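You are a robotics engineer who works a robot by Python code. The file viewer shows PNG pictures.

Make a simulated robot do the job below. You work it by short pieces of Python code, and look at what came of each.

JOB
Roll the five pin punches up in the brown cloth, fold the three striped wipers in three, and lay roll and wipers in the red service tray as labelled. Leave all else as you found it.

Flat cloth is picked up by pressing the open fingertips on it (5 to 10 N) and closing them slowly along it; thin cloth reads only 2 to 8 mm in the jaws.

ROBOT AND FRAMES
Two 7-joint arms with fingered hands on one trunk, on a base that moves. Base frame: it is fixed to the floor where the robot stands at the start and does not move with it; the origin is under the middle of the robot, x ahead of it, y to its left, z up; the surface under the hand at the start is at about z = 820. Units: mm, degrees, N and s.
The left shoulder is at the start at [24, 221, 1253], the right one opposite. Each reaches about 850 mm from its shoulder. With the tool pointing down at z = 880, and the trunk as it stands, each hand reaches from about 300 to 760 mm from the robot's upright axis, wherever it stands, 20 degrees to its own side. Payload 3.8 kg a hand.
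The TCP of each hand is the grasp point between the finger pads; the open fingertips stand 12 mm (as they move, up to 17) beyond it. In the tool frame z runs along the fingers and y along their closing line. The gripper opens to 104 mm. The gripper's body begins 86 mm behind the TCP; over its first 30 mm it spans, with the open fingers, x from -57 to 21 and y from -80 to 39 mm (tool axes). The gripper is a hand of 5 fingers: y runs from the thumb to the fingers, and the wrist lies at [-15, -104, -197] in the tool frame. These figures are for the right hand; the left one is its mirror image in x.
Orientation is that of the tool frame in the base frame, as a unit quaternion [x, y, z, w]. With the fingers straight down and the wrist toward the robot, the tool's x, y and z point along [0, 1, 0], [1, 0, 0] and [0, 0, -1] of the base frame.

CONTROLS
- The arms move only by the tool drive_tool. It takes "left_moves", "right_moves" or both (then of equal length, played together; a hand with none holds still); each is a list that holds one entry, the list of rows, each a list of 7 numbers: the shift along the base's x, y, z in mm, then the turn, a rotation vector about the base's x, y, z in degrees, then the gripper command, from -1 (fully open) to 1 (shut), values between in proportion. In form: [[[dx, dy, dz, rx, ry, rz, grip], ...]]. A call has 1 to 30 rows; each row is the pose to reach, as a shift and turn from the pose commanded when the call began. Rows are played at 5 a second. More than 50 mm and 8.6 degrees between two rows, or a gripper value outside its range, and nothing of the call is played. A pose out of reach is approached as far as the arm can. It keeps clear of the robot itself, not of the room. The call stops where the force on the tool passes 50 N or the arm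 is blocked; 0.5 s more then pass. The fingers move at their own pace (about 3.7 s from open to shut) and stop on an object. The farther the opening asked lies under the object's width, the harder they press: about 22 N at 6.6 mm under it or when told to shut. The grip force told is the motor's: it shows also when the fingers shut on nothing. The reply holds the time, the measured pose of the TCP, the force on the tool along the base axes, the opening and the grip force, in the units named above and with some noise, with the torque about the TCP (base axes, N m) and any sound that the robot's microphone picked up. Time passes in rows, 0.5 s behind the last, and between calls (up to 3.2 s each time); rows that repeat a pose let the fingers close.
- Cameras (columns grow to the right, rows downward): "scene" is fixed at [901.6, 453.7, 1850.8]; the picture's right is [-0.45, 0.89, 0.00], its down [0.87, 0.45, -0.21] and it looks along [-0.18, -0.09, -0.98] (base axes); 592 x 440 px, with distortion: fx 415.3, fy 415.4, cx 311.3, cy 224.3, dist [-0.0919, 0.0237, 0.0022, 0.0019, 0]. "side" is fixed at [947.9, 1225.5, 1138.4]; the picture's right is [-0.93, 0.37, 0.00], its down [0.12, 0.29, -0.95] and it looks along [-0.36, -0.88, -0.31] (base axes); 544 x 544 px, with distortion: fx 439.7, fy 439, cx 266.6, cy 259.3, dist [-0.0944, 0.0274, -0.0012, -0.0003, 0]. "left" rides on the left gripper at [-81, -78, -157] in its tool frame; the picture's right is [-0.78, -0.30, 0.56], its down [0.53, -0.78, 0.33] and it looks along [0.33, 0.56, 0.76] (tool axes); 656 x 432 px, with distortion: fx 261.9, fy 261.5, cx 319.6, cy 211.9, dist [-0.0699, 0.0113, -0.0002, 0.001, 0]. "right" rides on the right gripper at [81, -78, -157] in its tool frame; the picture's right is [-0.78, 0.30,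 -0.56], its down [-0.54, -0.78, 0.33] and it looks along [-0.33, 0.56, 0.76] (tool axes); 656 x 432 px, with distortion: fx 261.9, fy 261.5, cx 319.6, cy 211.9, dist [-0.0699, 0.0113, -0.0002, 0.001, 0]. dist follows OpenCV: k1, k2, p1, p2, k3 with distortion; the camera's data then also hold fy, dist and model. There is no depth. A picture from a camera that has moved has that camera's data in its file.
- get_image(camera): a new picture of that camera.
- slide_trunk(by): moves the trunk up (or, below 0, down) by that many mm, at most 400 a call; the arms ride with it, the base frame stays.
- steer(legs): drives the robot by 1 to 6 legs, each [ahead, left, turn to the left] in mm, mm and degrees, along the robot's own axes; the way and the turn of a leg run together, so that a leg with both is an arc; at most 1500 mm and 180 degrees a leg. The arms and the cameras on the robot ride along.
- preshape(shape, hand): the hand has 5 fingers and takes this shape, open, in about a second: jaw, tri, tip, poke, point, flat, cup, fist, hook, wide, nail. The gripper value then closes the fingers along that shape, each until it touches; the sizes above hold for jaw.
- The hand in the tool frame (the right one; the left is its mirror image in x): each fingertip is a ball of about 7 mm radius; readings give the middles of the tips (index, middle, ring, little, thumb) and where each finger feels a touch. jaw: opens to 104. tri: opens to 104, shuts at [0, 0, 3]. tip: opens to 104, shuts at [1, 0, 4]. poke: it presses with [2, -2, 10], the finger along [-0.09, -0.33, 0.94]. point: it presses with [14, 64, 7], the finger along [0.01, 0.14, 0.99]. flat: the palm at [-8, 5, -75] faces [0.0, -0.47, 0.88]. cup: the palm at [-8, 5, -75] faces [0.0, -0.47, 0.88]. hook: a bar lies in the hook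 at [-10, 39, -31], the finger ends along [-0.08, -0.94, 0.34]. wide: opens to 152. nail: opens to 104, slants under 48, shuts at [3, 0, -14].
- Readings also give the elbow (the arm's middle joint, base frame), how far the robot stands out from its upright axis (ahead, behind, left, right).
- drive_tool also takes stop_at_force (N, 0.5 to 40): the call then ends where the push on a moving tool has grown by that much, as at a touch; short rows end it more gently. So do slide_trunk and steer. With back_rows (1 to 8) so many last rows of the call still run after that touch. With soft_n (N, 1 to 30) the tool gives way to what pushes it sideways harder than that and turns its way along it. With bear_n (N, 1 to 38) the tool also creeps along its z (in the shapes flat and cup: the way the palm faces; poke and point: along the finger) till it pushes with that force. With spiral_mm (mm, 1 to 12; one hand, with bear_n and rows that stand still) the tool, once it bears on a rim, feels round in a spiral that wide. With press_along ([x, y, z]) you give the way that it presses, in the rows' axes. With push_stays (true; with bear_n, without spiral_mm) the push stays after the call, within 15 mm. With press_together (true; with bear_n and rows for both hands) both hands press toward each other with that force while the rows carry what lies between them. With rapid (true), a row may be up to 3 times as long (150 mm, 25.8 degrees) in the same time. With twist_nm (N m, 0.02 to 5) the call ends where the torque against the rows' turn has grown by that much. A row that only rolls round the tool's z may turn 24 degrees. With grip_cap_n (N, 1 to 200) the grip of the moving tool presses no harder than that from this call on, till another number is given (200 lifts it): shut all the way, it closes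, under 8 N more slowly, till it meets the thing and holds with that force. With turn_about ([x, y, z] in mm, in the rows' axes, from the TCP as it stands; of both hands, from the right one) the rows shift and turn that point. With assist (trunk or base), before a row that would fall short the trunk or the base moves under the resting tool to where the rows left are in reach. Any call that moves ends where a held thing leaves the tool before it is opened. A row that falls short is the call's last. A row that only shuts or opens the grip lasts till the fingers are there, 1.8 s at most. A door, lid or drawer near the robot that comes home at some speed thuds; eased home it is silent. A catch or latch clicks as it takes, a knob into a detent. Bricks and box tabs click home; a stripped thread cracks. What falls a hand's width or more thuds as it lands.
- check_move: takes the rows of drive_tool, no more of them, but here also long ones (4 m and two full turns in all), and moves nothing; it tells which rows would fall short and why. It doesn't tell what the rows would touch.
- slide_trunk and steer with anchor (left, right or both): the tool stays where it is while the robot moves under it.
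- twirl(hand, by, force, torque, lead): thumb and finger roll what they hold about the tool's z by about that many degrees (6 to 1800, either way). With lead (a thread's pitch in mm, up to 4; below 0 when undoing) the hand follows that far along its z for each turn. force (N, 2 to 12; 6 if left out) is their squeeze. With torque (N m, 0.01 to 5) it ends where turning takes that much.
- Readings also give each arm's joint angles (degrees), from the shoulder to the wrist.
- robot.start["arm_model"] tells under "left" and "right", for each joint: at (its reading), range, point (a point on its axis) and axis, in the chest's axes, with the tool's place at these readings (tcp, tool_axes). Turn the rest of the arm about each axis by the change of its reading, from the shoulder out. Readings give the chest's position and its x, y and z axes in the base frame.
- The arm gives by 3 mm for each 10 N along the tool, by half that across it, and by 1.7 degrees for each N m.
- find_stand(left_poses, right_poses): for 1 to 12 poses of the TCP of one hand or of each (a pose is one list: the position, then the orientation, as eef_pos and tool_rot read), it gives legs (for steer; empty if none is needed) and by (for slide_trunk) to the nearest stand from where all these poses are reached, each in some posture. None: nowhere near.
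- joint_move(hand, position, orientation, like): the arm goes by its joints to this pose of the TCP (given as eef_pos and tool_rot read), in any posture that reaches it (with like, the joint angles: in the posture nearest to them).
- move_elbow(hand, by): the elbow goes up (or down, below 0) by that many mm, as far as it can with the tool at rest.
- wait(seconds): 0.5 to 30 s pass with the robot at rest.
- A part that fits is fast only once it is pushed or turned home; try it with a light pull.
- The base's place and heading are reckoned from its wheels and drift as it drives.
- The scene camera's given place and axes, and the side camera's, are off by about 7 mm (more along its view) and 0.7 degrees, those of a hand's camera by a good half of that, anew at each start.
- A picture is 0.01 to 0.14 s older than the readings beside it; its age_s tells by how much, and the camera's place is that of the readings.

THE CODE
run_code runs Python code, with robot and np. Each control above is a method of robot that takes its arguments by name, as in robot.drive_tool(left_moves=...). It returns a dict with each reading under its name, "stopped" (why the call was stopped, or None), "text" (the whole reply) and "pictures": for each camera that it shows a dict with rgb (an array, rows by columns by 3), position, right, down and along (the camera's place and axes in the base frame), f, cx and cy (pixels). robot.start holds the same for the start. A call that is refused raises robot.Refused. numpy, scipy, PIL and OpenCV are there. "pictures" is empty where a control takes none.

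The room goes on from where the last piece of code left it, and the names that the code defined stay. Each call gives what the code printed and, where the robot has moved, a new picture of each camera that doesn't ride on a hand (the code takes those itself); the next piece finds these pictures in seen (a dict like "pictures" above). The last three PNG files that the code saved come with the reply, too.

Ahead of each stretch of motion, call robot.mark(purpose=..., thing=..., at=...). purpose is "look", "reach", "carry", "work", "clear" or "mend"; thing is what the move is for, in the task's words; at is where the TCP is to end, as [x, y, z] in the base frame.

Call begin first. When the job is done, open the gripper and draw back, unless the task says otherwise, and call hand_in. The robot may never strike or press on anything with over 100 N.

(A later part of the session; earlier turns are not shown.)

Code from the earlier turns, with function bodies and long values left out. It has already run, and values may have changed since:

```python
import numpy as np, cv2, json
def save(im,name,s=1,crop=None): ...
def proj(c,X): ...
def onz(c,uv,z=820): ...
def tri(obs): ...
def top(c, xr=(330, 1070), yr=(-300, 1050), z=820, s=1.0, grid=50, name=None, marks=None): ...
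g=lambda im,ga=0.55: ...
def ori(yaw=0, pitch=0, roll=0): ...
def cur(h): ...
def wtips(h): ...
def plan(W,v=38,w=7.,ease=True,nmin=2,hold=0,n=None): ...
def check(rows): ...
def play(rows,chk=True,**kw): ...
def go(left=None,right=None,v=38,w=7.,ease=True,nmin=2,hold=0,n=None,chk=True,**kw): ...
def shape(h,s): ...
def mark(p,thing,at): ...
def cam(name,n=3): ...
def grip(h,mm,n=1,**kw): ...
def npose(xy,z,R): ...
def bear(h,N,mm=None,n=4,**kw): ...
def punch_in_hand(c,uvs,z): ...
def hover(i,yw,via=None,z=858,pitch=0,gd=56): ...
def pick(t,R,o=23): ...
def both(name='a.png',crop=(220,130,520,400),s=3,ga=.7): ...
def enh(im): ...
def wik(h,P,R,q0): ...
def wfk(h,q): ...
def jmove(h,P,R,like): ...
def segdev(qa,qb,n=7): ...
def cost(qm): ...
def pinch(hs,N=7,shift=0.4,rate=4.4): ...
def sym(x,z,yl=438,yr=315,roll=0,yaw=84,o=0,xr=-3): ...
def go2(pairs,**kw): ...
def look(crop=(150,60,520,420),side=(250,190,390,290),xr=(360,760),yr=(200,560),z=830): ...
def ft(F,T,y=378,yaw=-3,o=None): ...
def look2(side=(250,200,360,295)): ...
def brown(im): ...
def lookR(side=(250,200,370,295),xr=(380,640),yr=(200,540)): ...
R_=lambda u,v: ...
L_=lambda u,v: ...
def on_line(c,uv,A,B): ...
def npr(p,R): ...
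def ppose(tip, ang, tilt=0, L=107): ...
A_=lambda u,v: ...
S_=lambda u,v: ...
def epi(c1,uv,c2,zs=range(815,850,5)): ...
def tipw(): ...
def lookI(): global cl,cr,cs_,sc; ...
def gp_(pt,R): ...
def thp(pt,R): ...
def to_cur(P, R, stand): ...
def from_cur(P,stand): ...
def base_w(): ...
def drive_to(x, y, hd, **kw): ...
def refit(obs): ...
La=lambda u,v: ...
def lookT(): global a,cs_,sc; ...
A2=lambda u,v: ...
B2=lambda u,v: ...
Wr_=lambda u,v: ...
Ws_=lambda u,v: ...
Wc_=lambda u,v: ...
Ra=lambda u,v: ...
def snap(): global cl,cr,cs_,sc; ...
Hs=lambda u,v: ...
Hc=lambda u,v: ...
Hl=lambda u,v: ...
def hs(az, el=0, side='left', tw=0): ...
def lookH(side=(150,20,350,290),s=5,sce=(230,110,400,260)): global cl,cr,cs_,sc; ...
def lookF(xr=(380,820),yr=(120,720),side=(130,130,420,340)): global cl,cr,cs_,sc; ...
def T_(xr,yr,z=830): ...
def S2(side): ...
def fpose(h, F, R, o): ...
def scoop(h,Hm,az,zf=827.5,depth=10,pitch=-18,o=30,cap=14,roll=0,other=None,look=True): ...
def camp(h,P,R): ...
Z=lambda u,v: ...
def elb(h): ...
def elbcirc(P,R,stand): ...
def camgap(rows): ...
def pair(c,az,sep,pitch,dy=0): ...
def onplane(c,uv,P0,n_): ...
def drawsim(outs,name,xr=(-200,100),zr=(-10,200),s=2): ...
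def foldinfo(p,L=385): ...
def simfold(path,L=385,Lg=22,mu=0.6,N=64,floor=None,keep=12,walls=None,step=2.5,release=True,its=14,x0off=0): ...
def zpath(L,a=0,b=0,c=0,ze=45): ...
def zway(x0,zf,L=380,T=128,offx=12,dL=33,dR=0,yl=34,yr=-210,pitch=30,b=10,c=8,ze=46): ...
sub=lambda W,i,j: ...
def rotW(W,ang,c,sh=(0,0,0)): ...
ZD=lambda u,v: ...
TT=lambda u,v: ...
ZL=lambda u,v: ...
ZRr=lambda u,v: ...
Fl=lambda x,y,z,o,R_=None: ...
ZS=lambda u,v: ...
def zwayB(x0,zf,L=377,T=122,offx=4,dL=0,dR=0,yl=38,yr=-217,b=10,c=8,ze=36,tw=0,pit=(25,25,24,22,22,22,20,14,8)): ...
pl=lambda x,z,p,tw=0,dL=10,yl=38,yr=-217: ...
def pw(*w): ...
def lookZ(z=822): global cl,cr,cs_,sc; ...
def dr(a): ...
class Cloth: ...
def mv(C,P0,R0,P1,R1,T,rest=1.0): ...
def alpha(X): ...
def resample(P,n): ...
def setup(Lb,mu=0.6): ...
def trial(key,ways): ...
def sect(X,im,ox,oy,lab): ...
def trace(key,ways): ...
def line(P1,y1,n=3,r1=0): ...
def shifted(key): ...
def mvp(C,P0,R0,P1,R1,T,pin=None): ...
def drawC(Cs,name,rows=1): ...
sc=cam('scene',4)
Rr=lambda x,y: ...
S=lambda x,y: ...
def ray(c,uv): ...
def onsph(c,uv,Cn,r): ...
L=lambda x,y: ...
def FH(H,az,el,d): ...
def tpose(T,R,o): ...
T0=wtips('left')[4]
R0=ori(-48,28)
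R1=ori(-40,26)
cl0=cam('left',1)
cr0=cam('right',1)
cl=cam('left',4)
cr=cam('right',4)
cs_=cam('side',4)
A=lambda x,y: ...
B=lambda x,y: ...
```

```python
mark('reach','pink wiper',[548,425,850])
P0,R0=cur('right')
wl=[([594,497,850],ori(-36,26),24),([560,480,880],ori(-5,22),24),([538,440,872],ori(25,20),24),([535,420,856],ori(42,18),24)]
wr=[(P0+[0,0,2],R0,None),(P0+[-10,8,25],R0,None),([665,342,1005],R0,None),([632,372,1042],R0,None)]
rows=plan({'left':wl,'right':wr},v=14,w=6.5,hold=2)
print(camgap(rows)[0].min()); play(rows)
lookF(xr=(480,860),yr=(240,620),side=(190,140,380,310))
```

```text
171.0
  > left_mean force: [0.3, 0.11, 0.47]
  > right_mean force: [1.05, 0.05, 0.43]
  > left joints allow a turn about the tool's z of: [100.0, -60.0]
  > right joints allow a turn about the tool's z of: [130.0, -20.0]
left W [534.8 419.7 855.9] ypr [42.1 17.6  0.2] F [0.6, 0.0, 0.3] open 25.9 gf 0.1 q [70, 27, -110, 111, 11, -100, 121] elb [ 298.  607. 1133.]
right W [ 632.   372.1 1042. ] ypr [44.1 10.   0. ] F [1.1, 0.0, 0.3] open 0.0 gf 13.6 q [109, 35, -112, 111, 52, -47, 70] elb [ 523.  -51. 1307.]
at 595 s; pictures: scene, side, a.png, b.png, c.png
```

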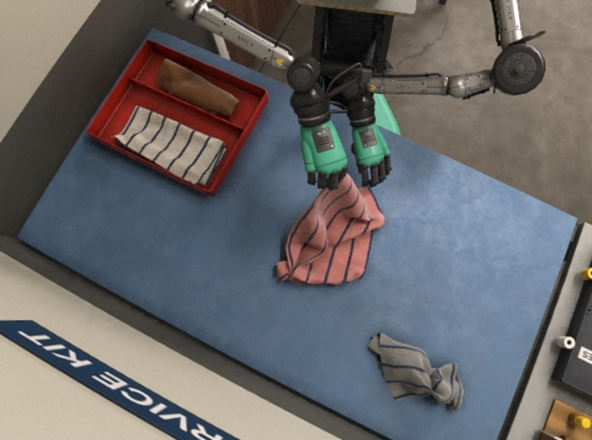

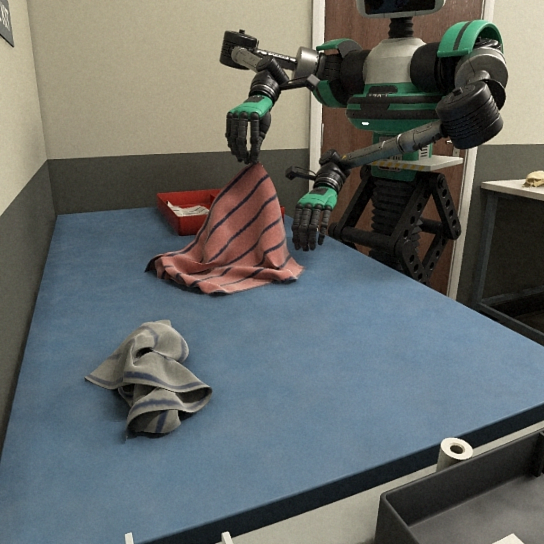

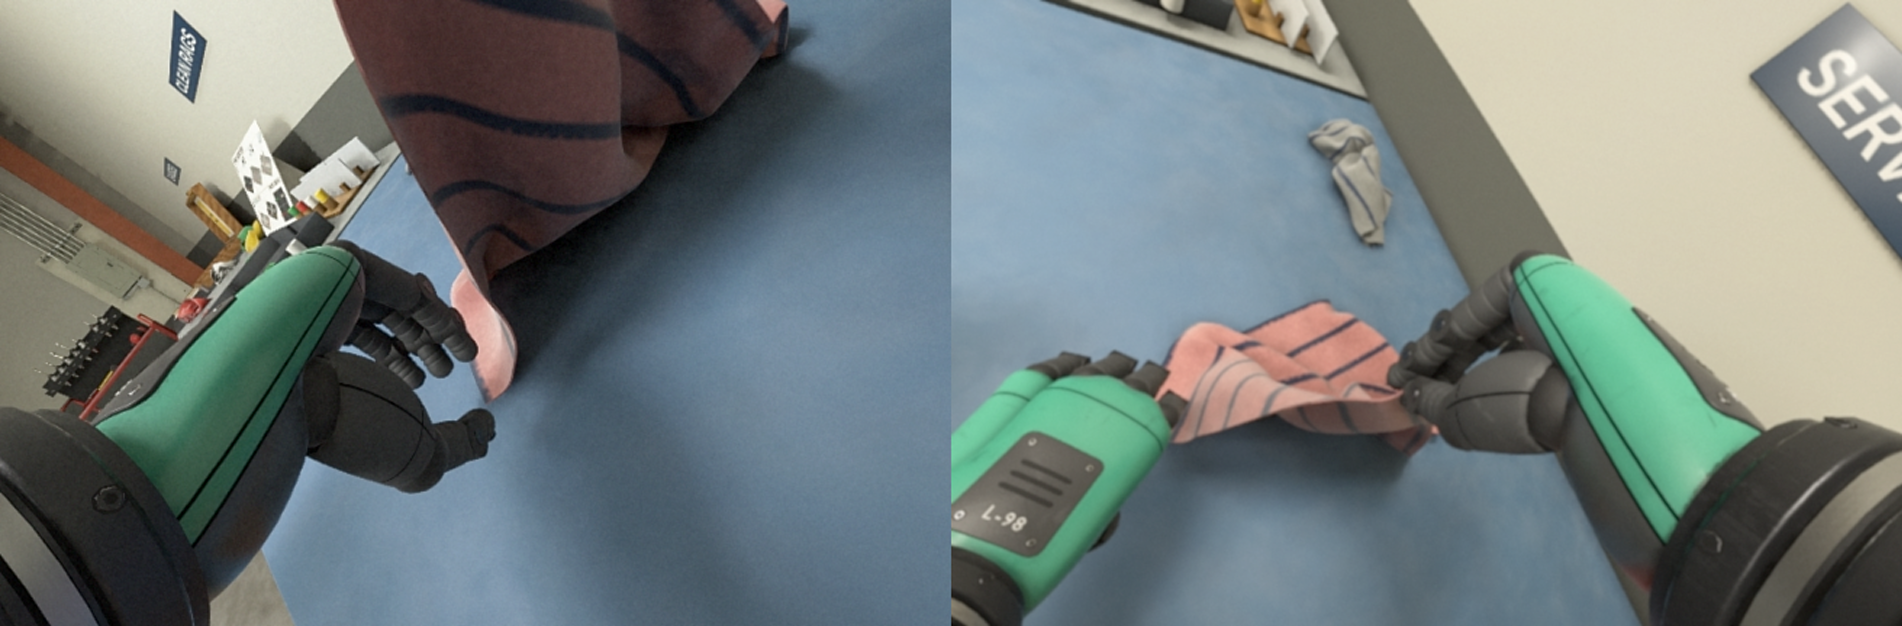

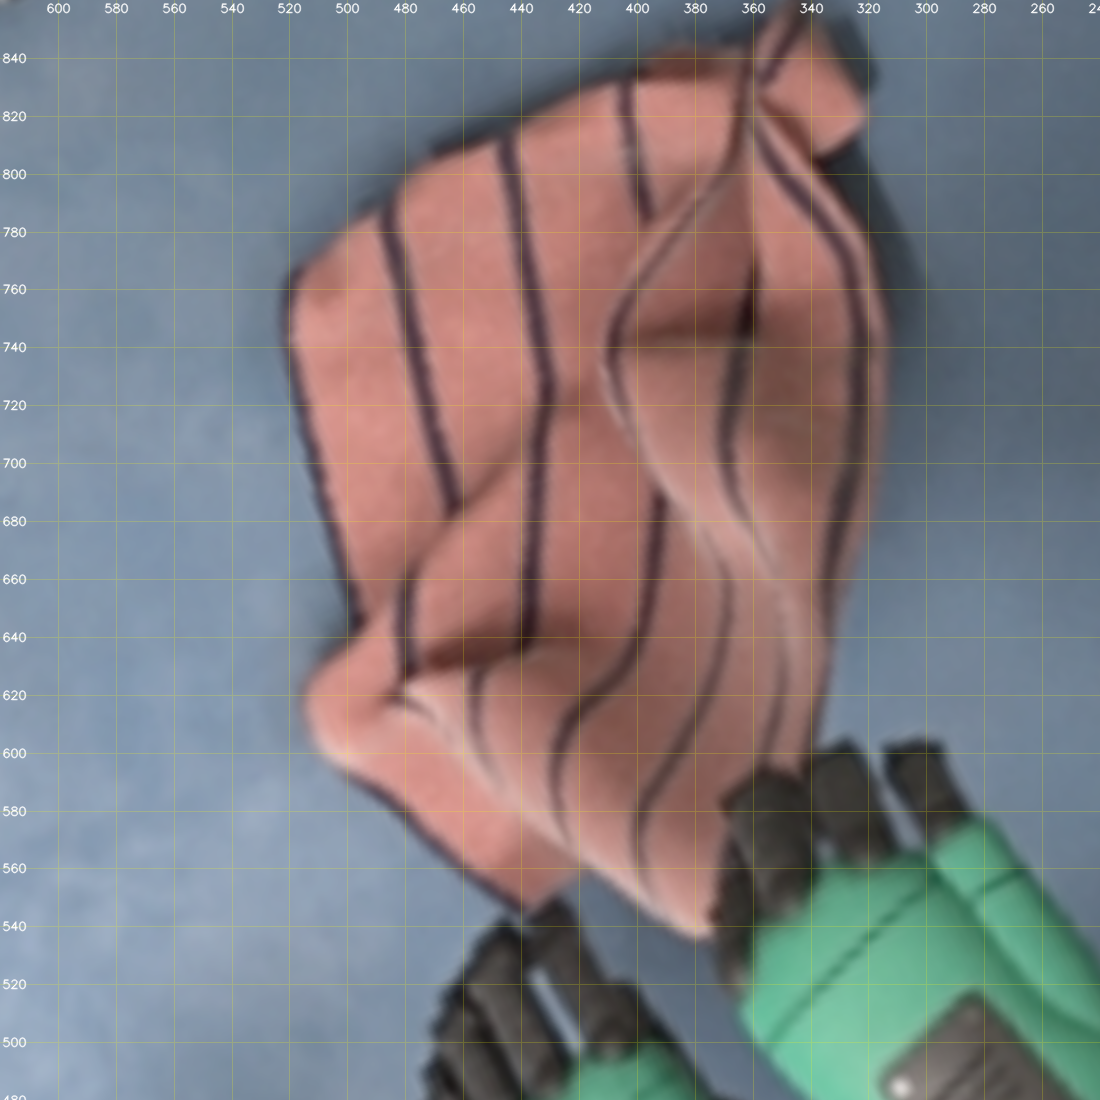

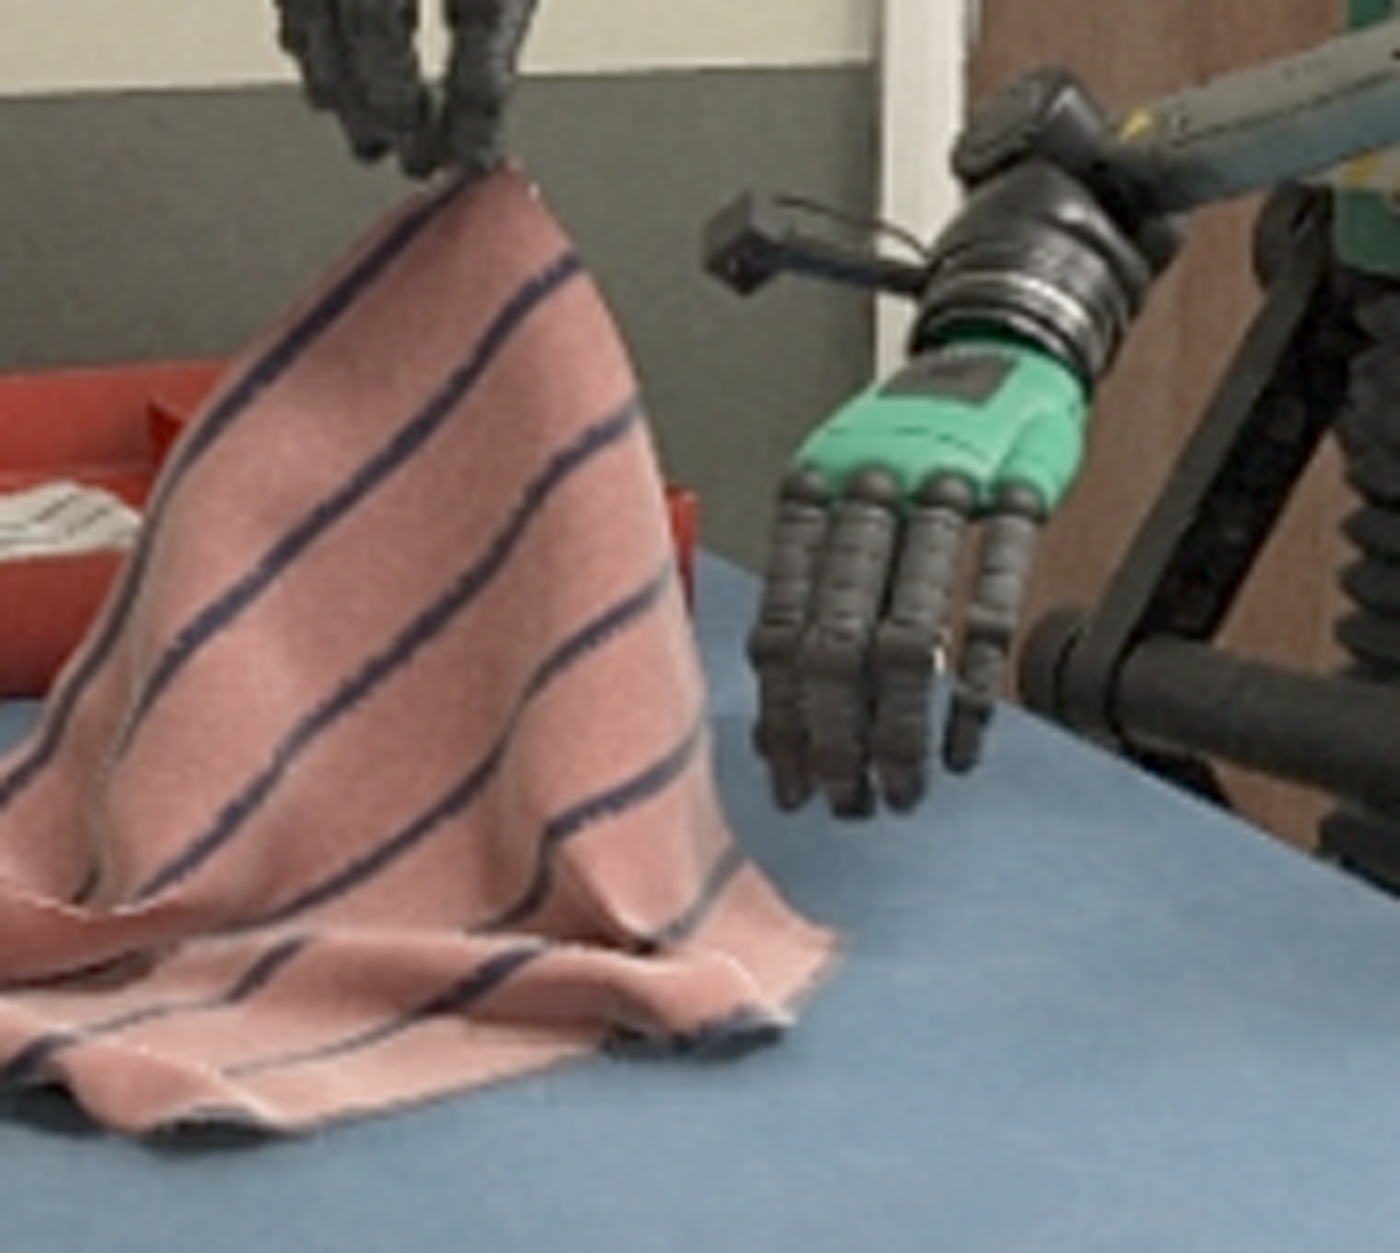

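```python
cl=cam('left',4); cs_=cam('side',4)
save(g(cl['rgb'],.6),'a.png',11,crop=(290,170,400,300))
save(g(cs_['rgb'],.6),'b.png',18,crop=(265,225,325,290))
print(wtips('left'))
```

```text
[[553.2 427.7 858. ]
 [541.4 441.1 857.8]
 [530.7 452.4 862.9]
 [517.8 462.6 874.5]
 [521.2 407.5 846.7]]
at 595 s; pictures: a.png, b.png
```

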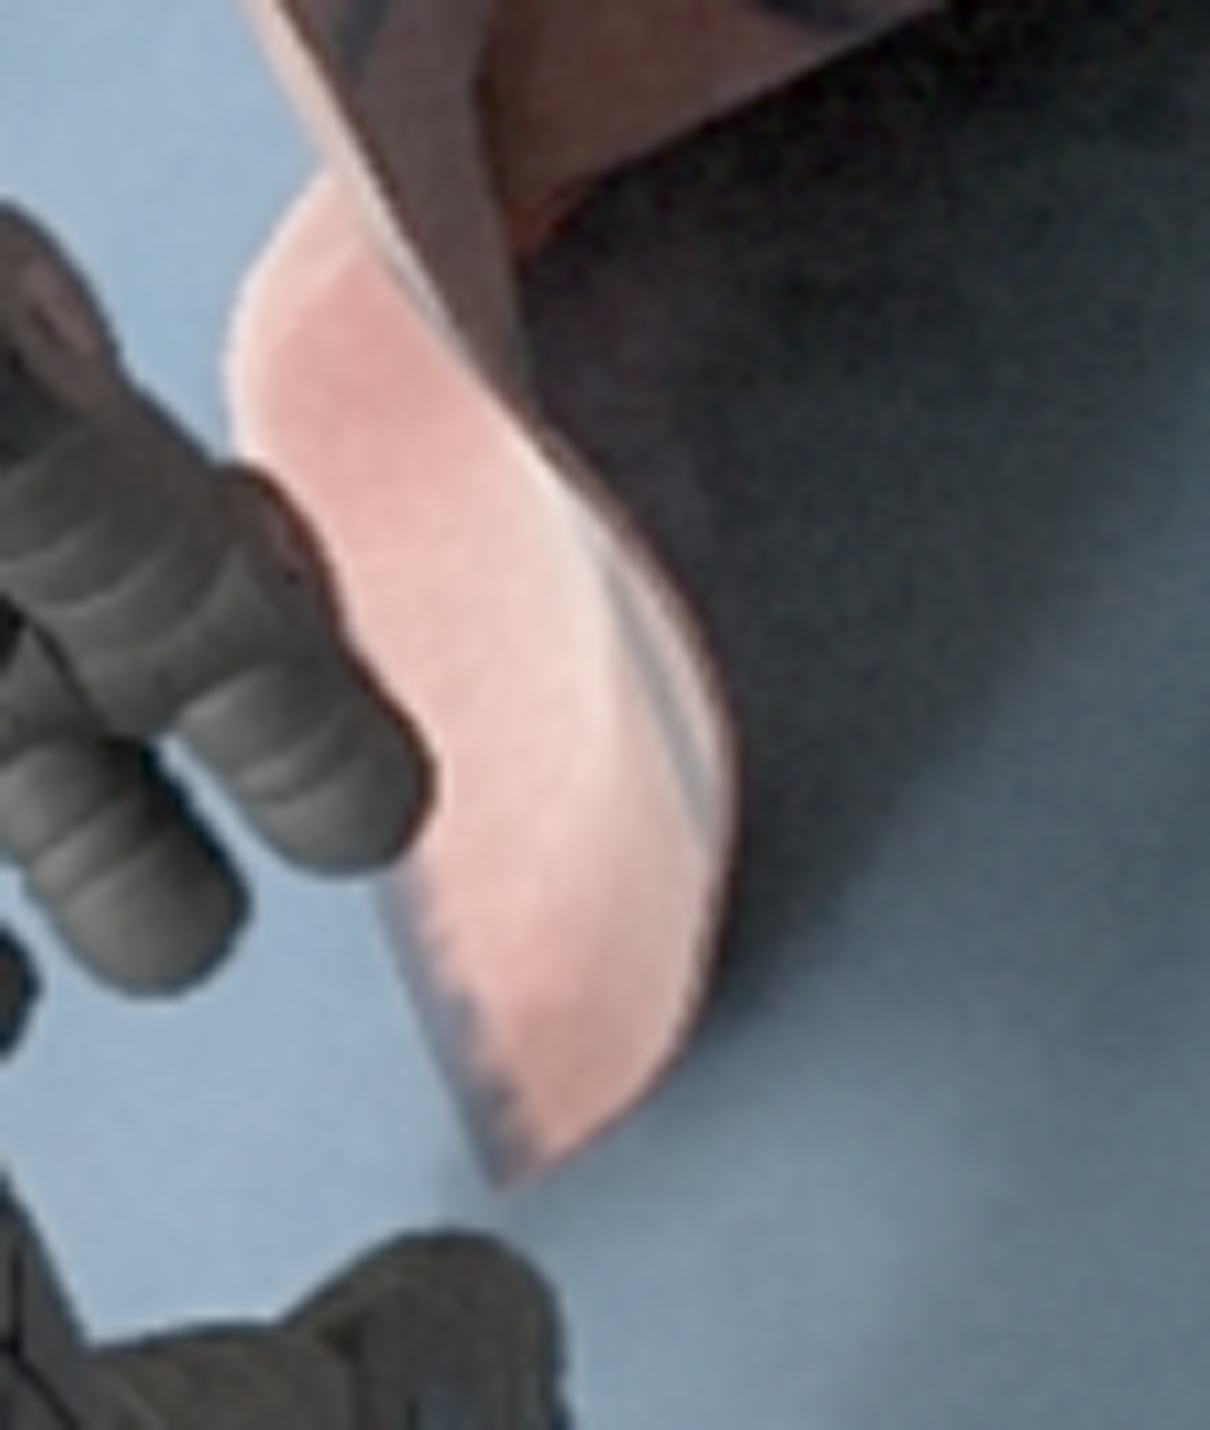

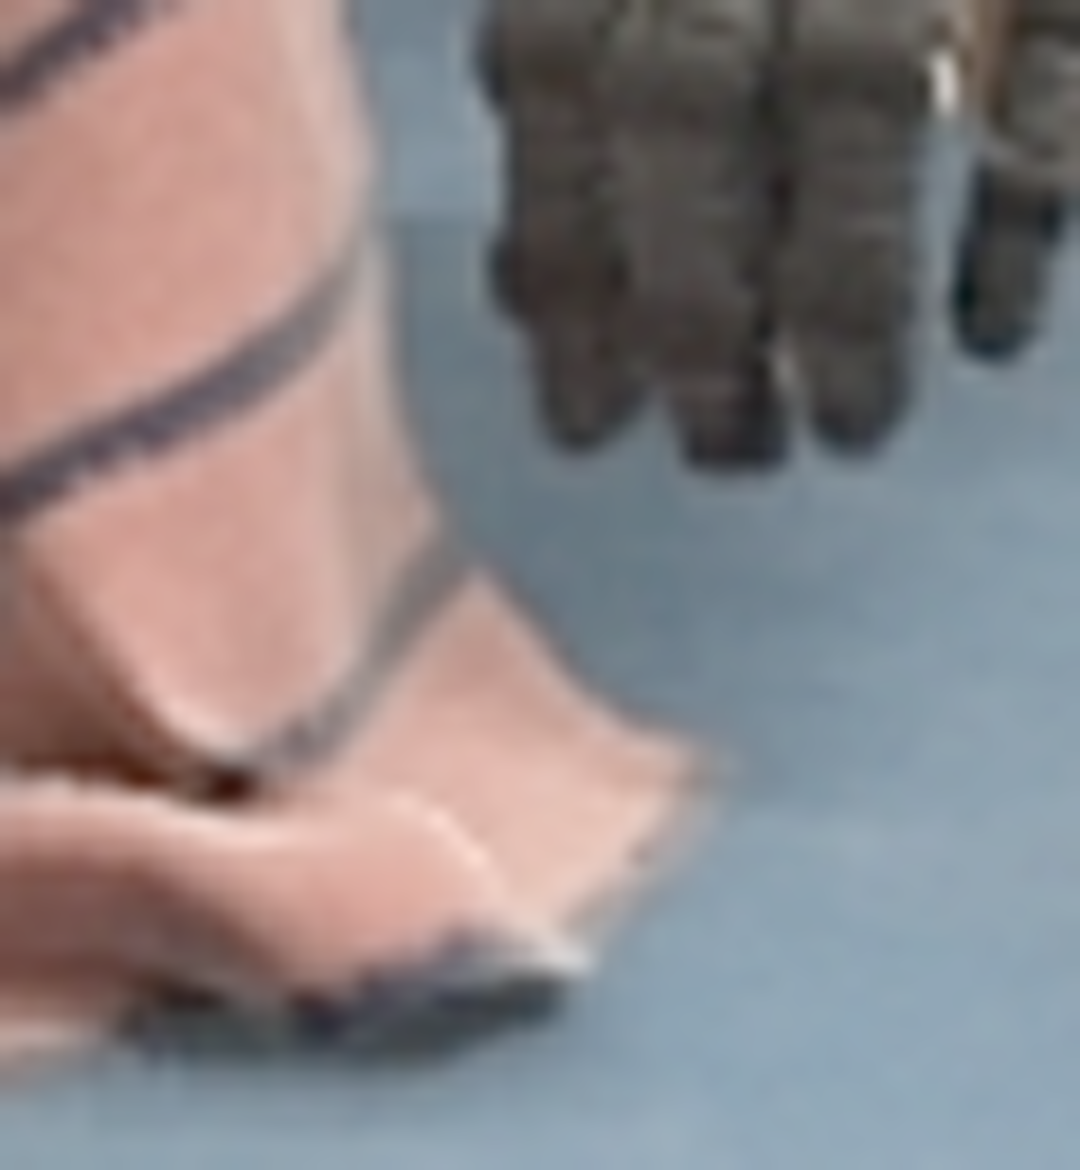

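```python
A=lambda x,y:(290+x/11-.5,170+y/11-.5); B=lambda x,y:(265+x/18-.5,225+y/18-.5)
print('N',tri([(cl,A(502,1190)),(cs_,B(740,760))]), onz(cl,A(502,1190),817.5))
print('s1',tri([(cl,A(720,840)),(cs_,B(455,545))]))
print('mid',tri([(cl,A(670,1065)),(cs_,B(590,705))]))
print('index',tri([(cl,A(352,790)),(cs_,B(590,400))]))
```

```text
N (array([537.7, 440.2, 817.2]), [array([ 0.9, -0.8]), array([ 0.5, -0.1])]) [536.7 440.4 817.5]
s1 (array([562. , 413.5, 838.9]), [array([ 1.8, -2. ]), array([ 1., -0.])])
mid (array([550.1, 425.7, 821. ]), [array([ 1.3, -1.3]), array([ 0.7, -0.1])])
index (array([551.8, 426.8, 859.8]), [array([ 1.3, -1.2]), array([ 0.6, -0.1])])
at 595 s; pictures: none, as the robot has not moved
```

```python
P0,R0=cur('right')
go(right=[(P0+[2,-2,13],R0,None)],v=5,hold=2)
cl=cam('left',4); cs_=cam('side',4)
save(g(cl['rgb'],.6),'a.png',11,crop=(290,170,400,300))
save(g(cs_['rgb'],.6),'b.png',18,crop=(265,225,325,290))
```

```text
> left_mean force: [0.32, -0.12, 0.42]
  > right_mean force: [0.82, 0.09, 0.43]
  > right joints allow a turn about the tool's z of: [130.0, -20.0]
right W [ 633.6  369.5 1054.8] ypr [44.1 10.   0.1] F [0.8, 0.1, 0.3] open 0.0 gf 14.6 q [111, 35, -112, 111, 54, -47, 69] elb [ 520.  -55. 1316.]
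at 597 s; pictures: scene, side, a.png, b.png
```

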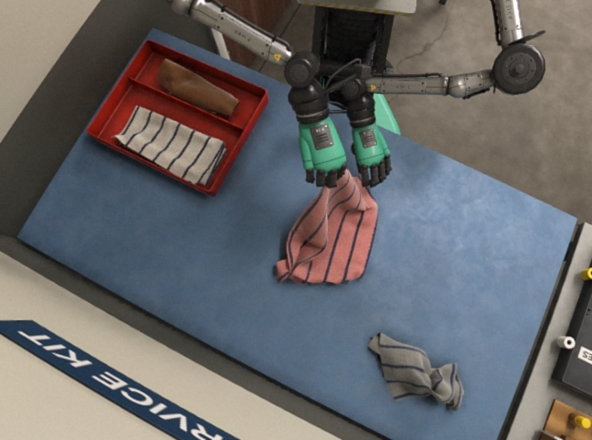

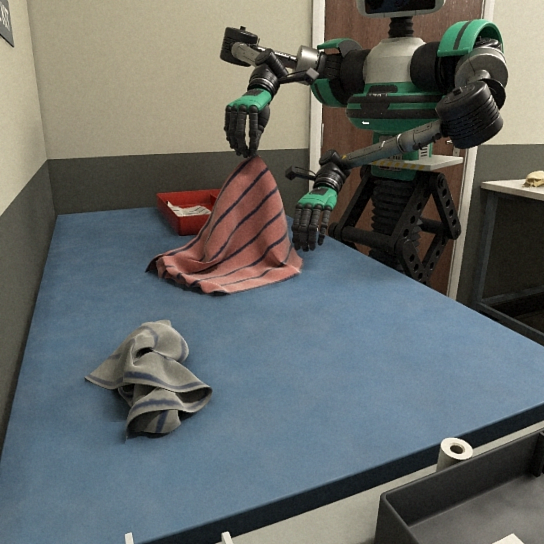

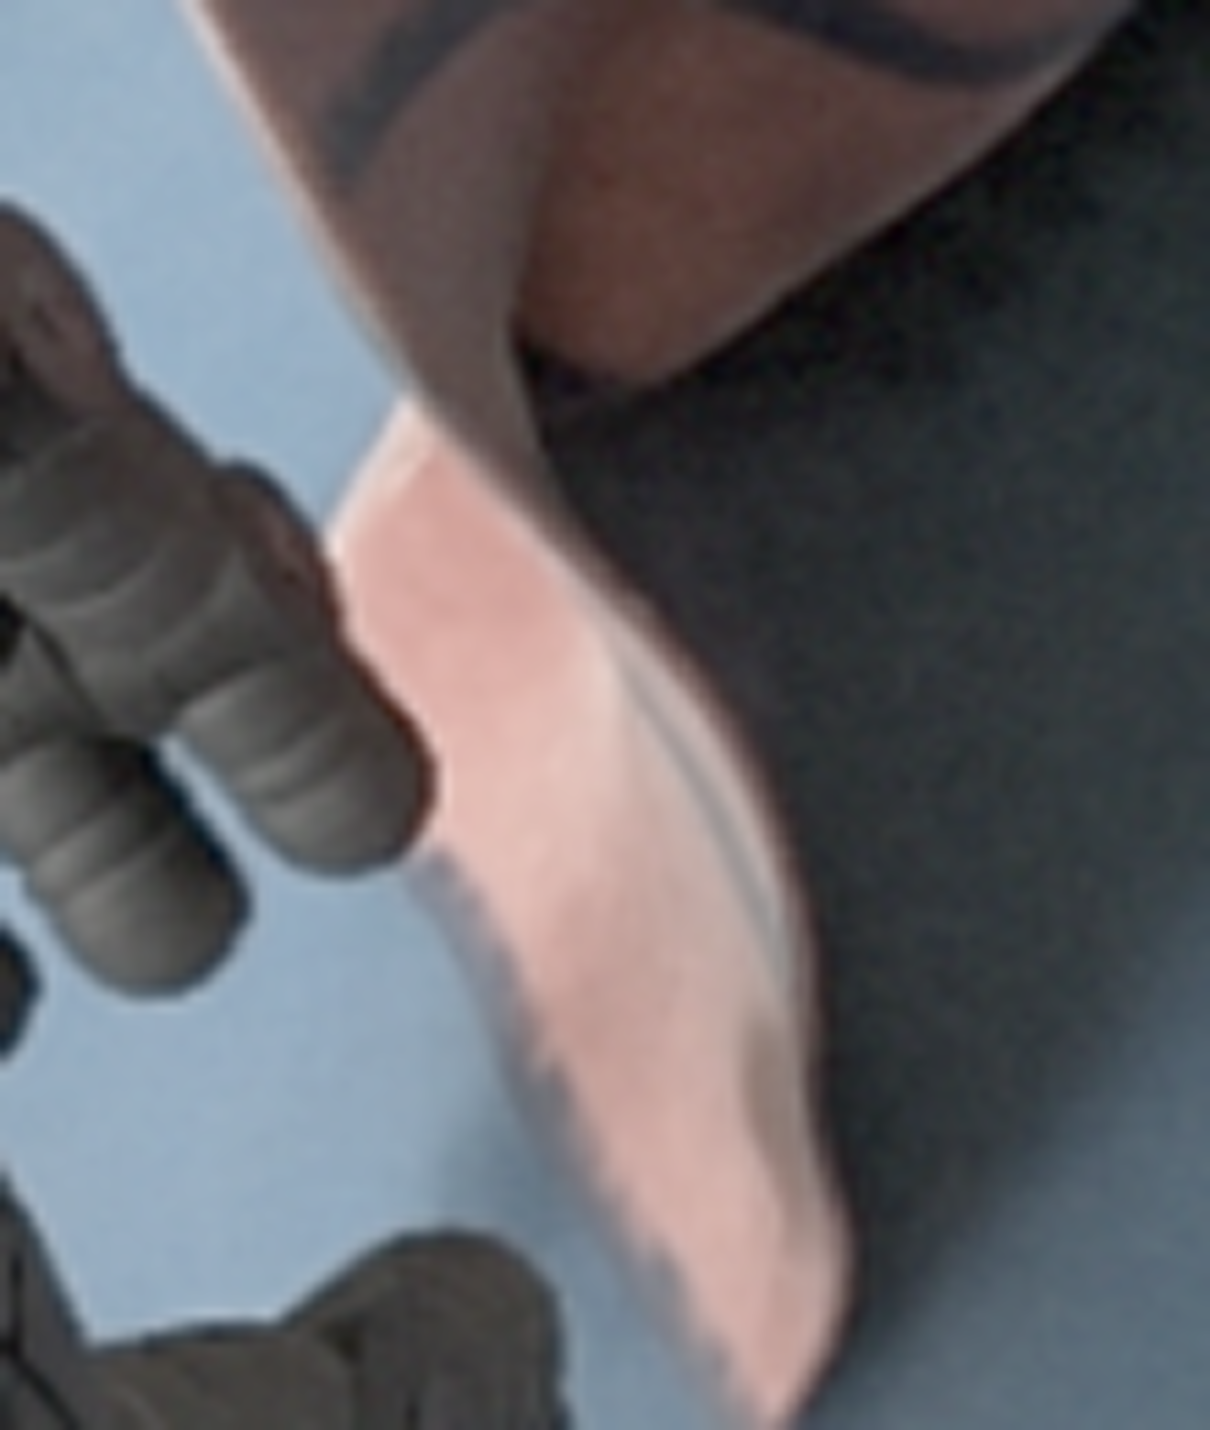

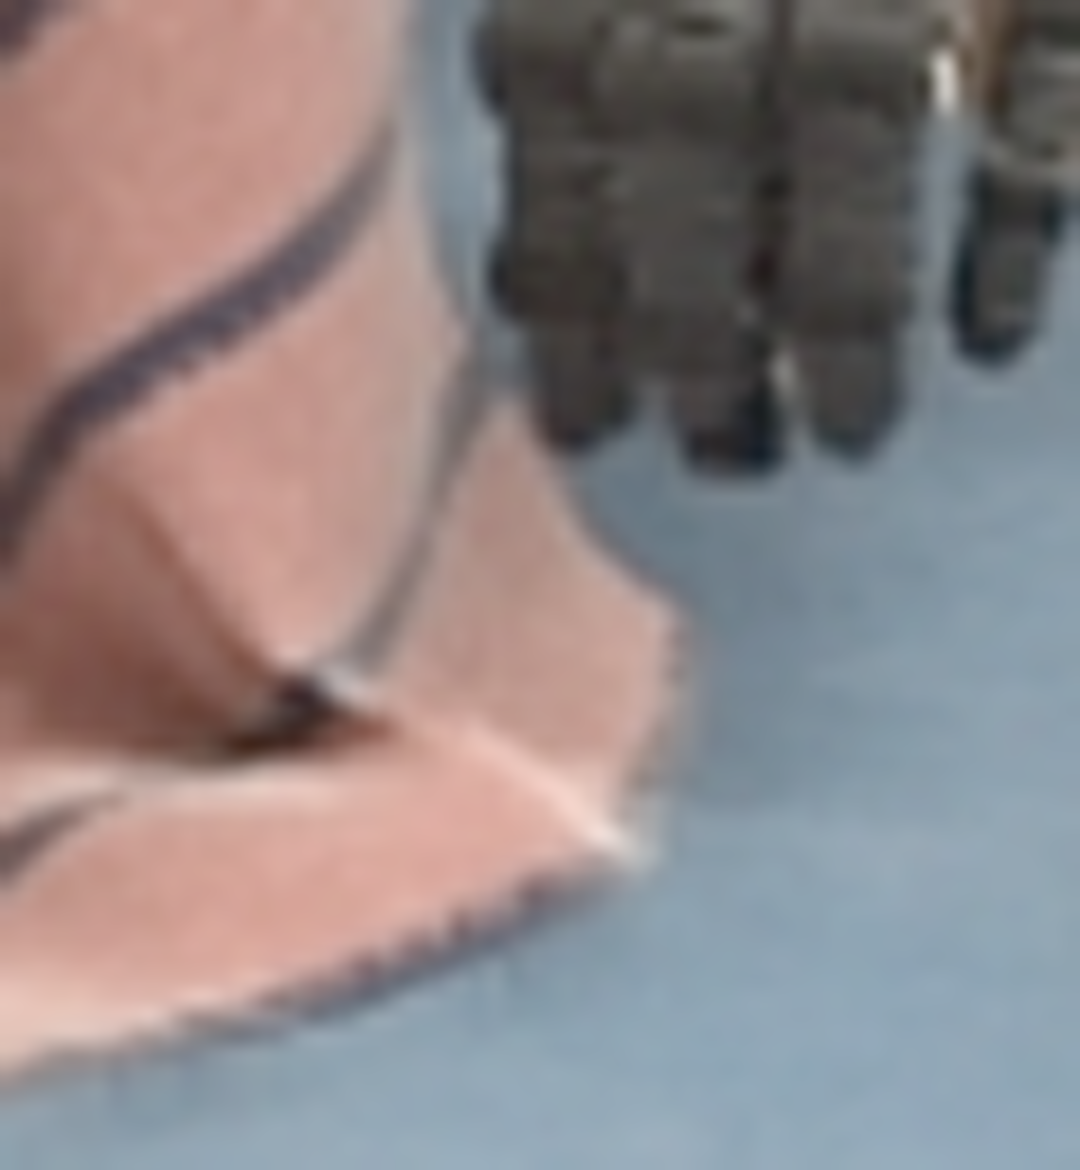

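```python
sc=cam('scene',3); cr=cam('right',3)
save(g(cl['rgb'],.6),'a.png',9,crop=(290,190,420,330))
top(dict(sc,rgb=g(sc['rgb'],.7)),xr=(480,680),yr=(340,540),z=822,s=5,grid=10,name='b.png')
print('N',tri([(cl,A(765,1460)),(cs_,B(690,615))]))
print('s1',tri([(cl,A(795,990)),(cs_,B(490,350))]))
print('mid',tri([(cl,A(852,1270)),(cs_,B(590,535))]))
print('edge',tri([(cl,A(440,920)),(cs_,B(645,855))]))
```

```text
N (array([525.2, 402.5, 822.2]), [array([ 1.6, -1.4]), array([ 0.7, -0.1])])
s1 (array([546.5, 388.4, 854.6]), [array([ 1.6, -1.7]), array([ 0.7, -0. ])])
mid (array([536.3, 395.1, 831.5]), [array([ 0.8, -0.8]), array([ 0.4, -0. ])])
edge (array([559.7, 461.4, 815.5]), [array([ 1.5, -1.3]), array([ 0.9, -0.1])])
at 597 s; pictures: a.png, b.png
```

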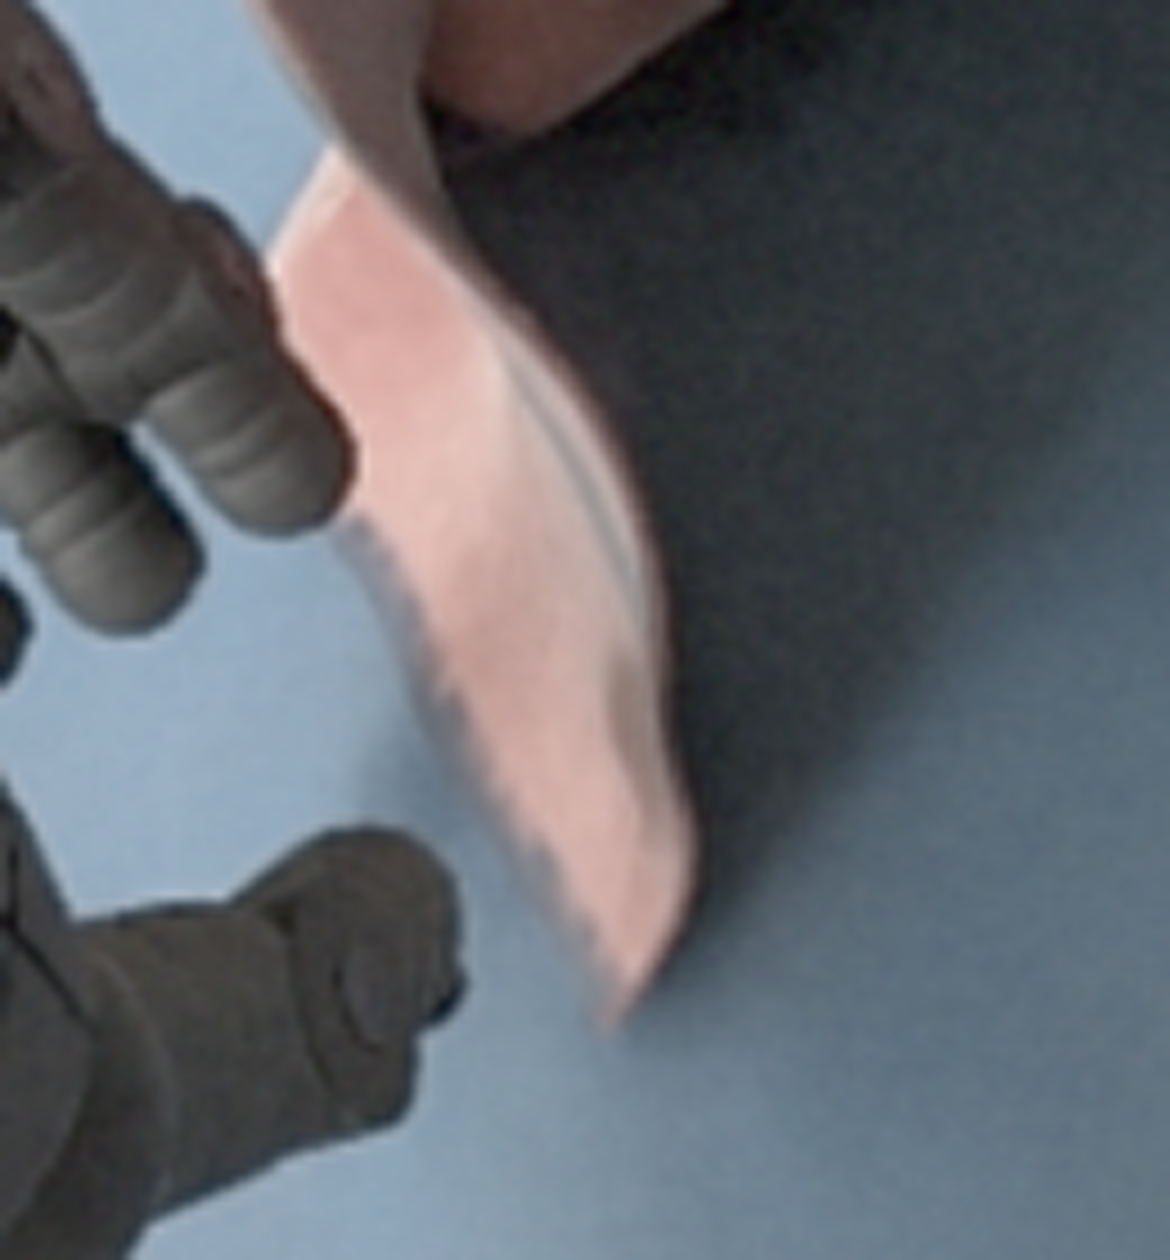

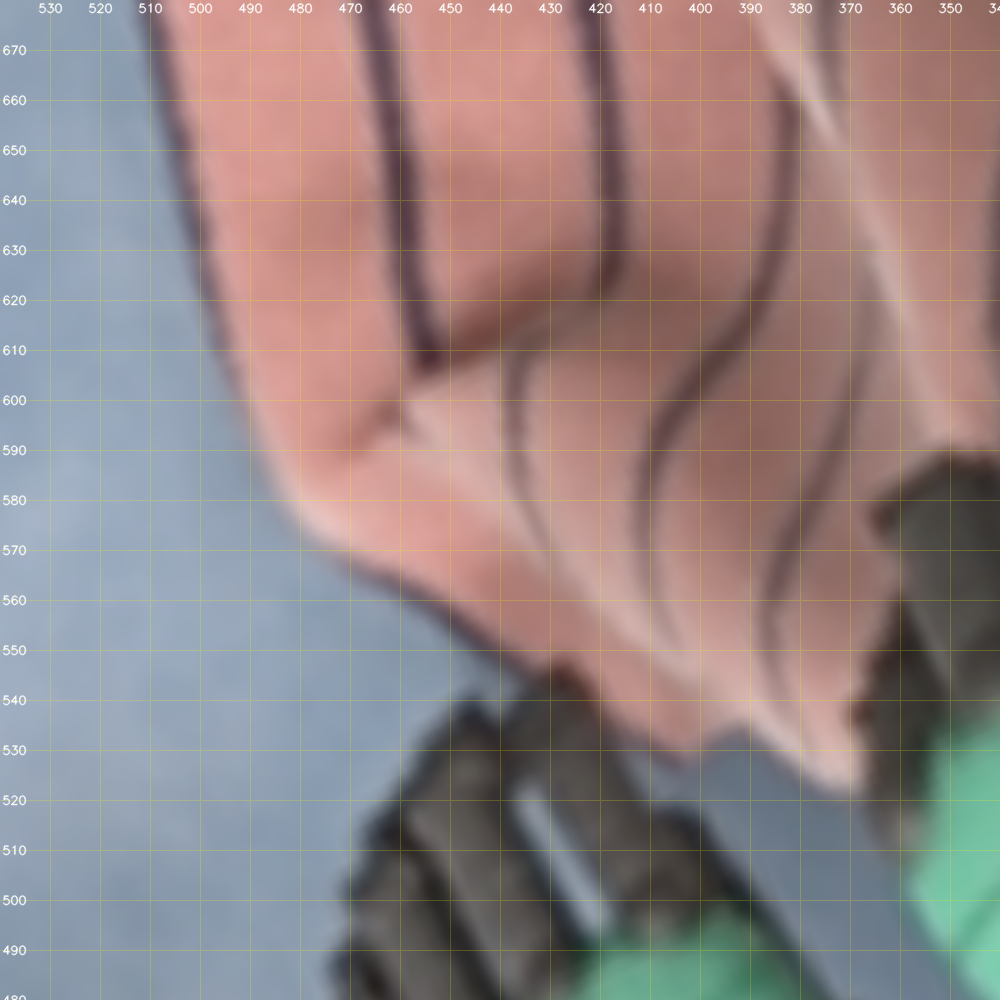

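```python
Nn=np.array([525.2,402.5,0]); e_s,e_f=dr(-33),dr(57)
R=ori(55,34,-28)
Tp=lambda s_,f_,z: Nn+s_*e_s+f_*e_f+[0,0,z]
mark('reach','pink wiper',list(tpose(Tp(16,9,825),R,26)))
Rm=ori(50,27,-16)
wp=[(tpose(Tp(2,-13,840),Rm,26),Rm,26),(tpose(Tp(15,-13,826),R,26),R,26),(tpose(Tp(16,9,825),R,26),R,26)]
go(left=wp,v=7,w=5,hold=1)
cl=cam('left',2); cs_=cam('side',3)
save(g(cl['rgb'],.6),'a.png',8,crop=(260,170,420,330))
save(g(cs_['rgb'],.6),'b.png',12,crop=(250,205,350,290)); print(wtips('left'))
```

```text
> left joints allow a turn about the tool's z of: [160.0, -90.0]
left W [547.2 417.4 837.1] ypr [ 54.9  34.1 -28.3] F [0.4, -0.3, 1.4] open 27.4 gf 0.0 q [48, 22, -102, 98, -22, -108, 146] elb [ 258.  567. 1048.]
[[559.  430.6 846.7]
 [547.3 440.5 838.7]
 [532.5 448.  835.1]
 [514.5 455.  837. ]
 [543.6 400.9 824.2]]
at 600 s; pictures: scene, side, a.png, b.png
```

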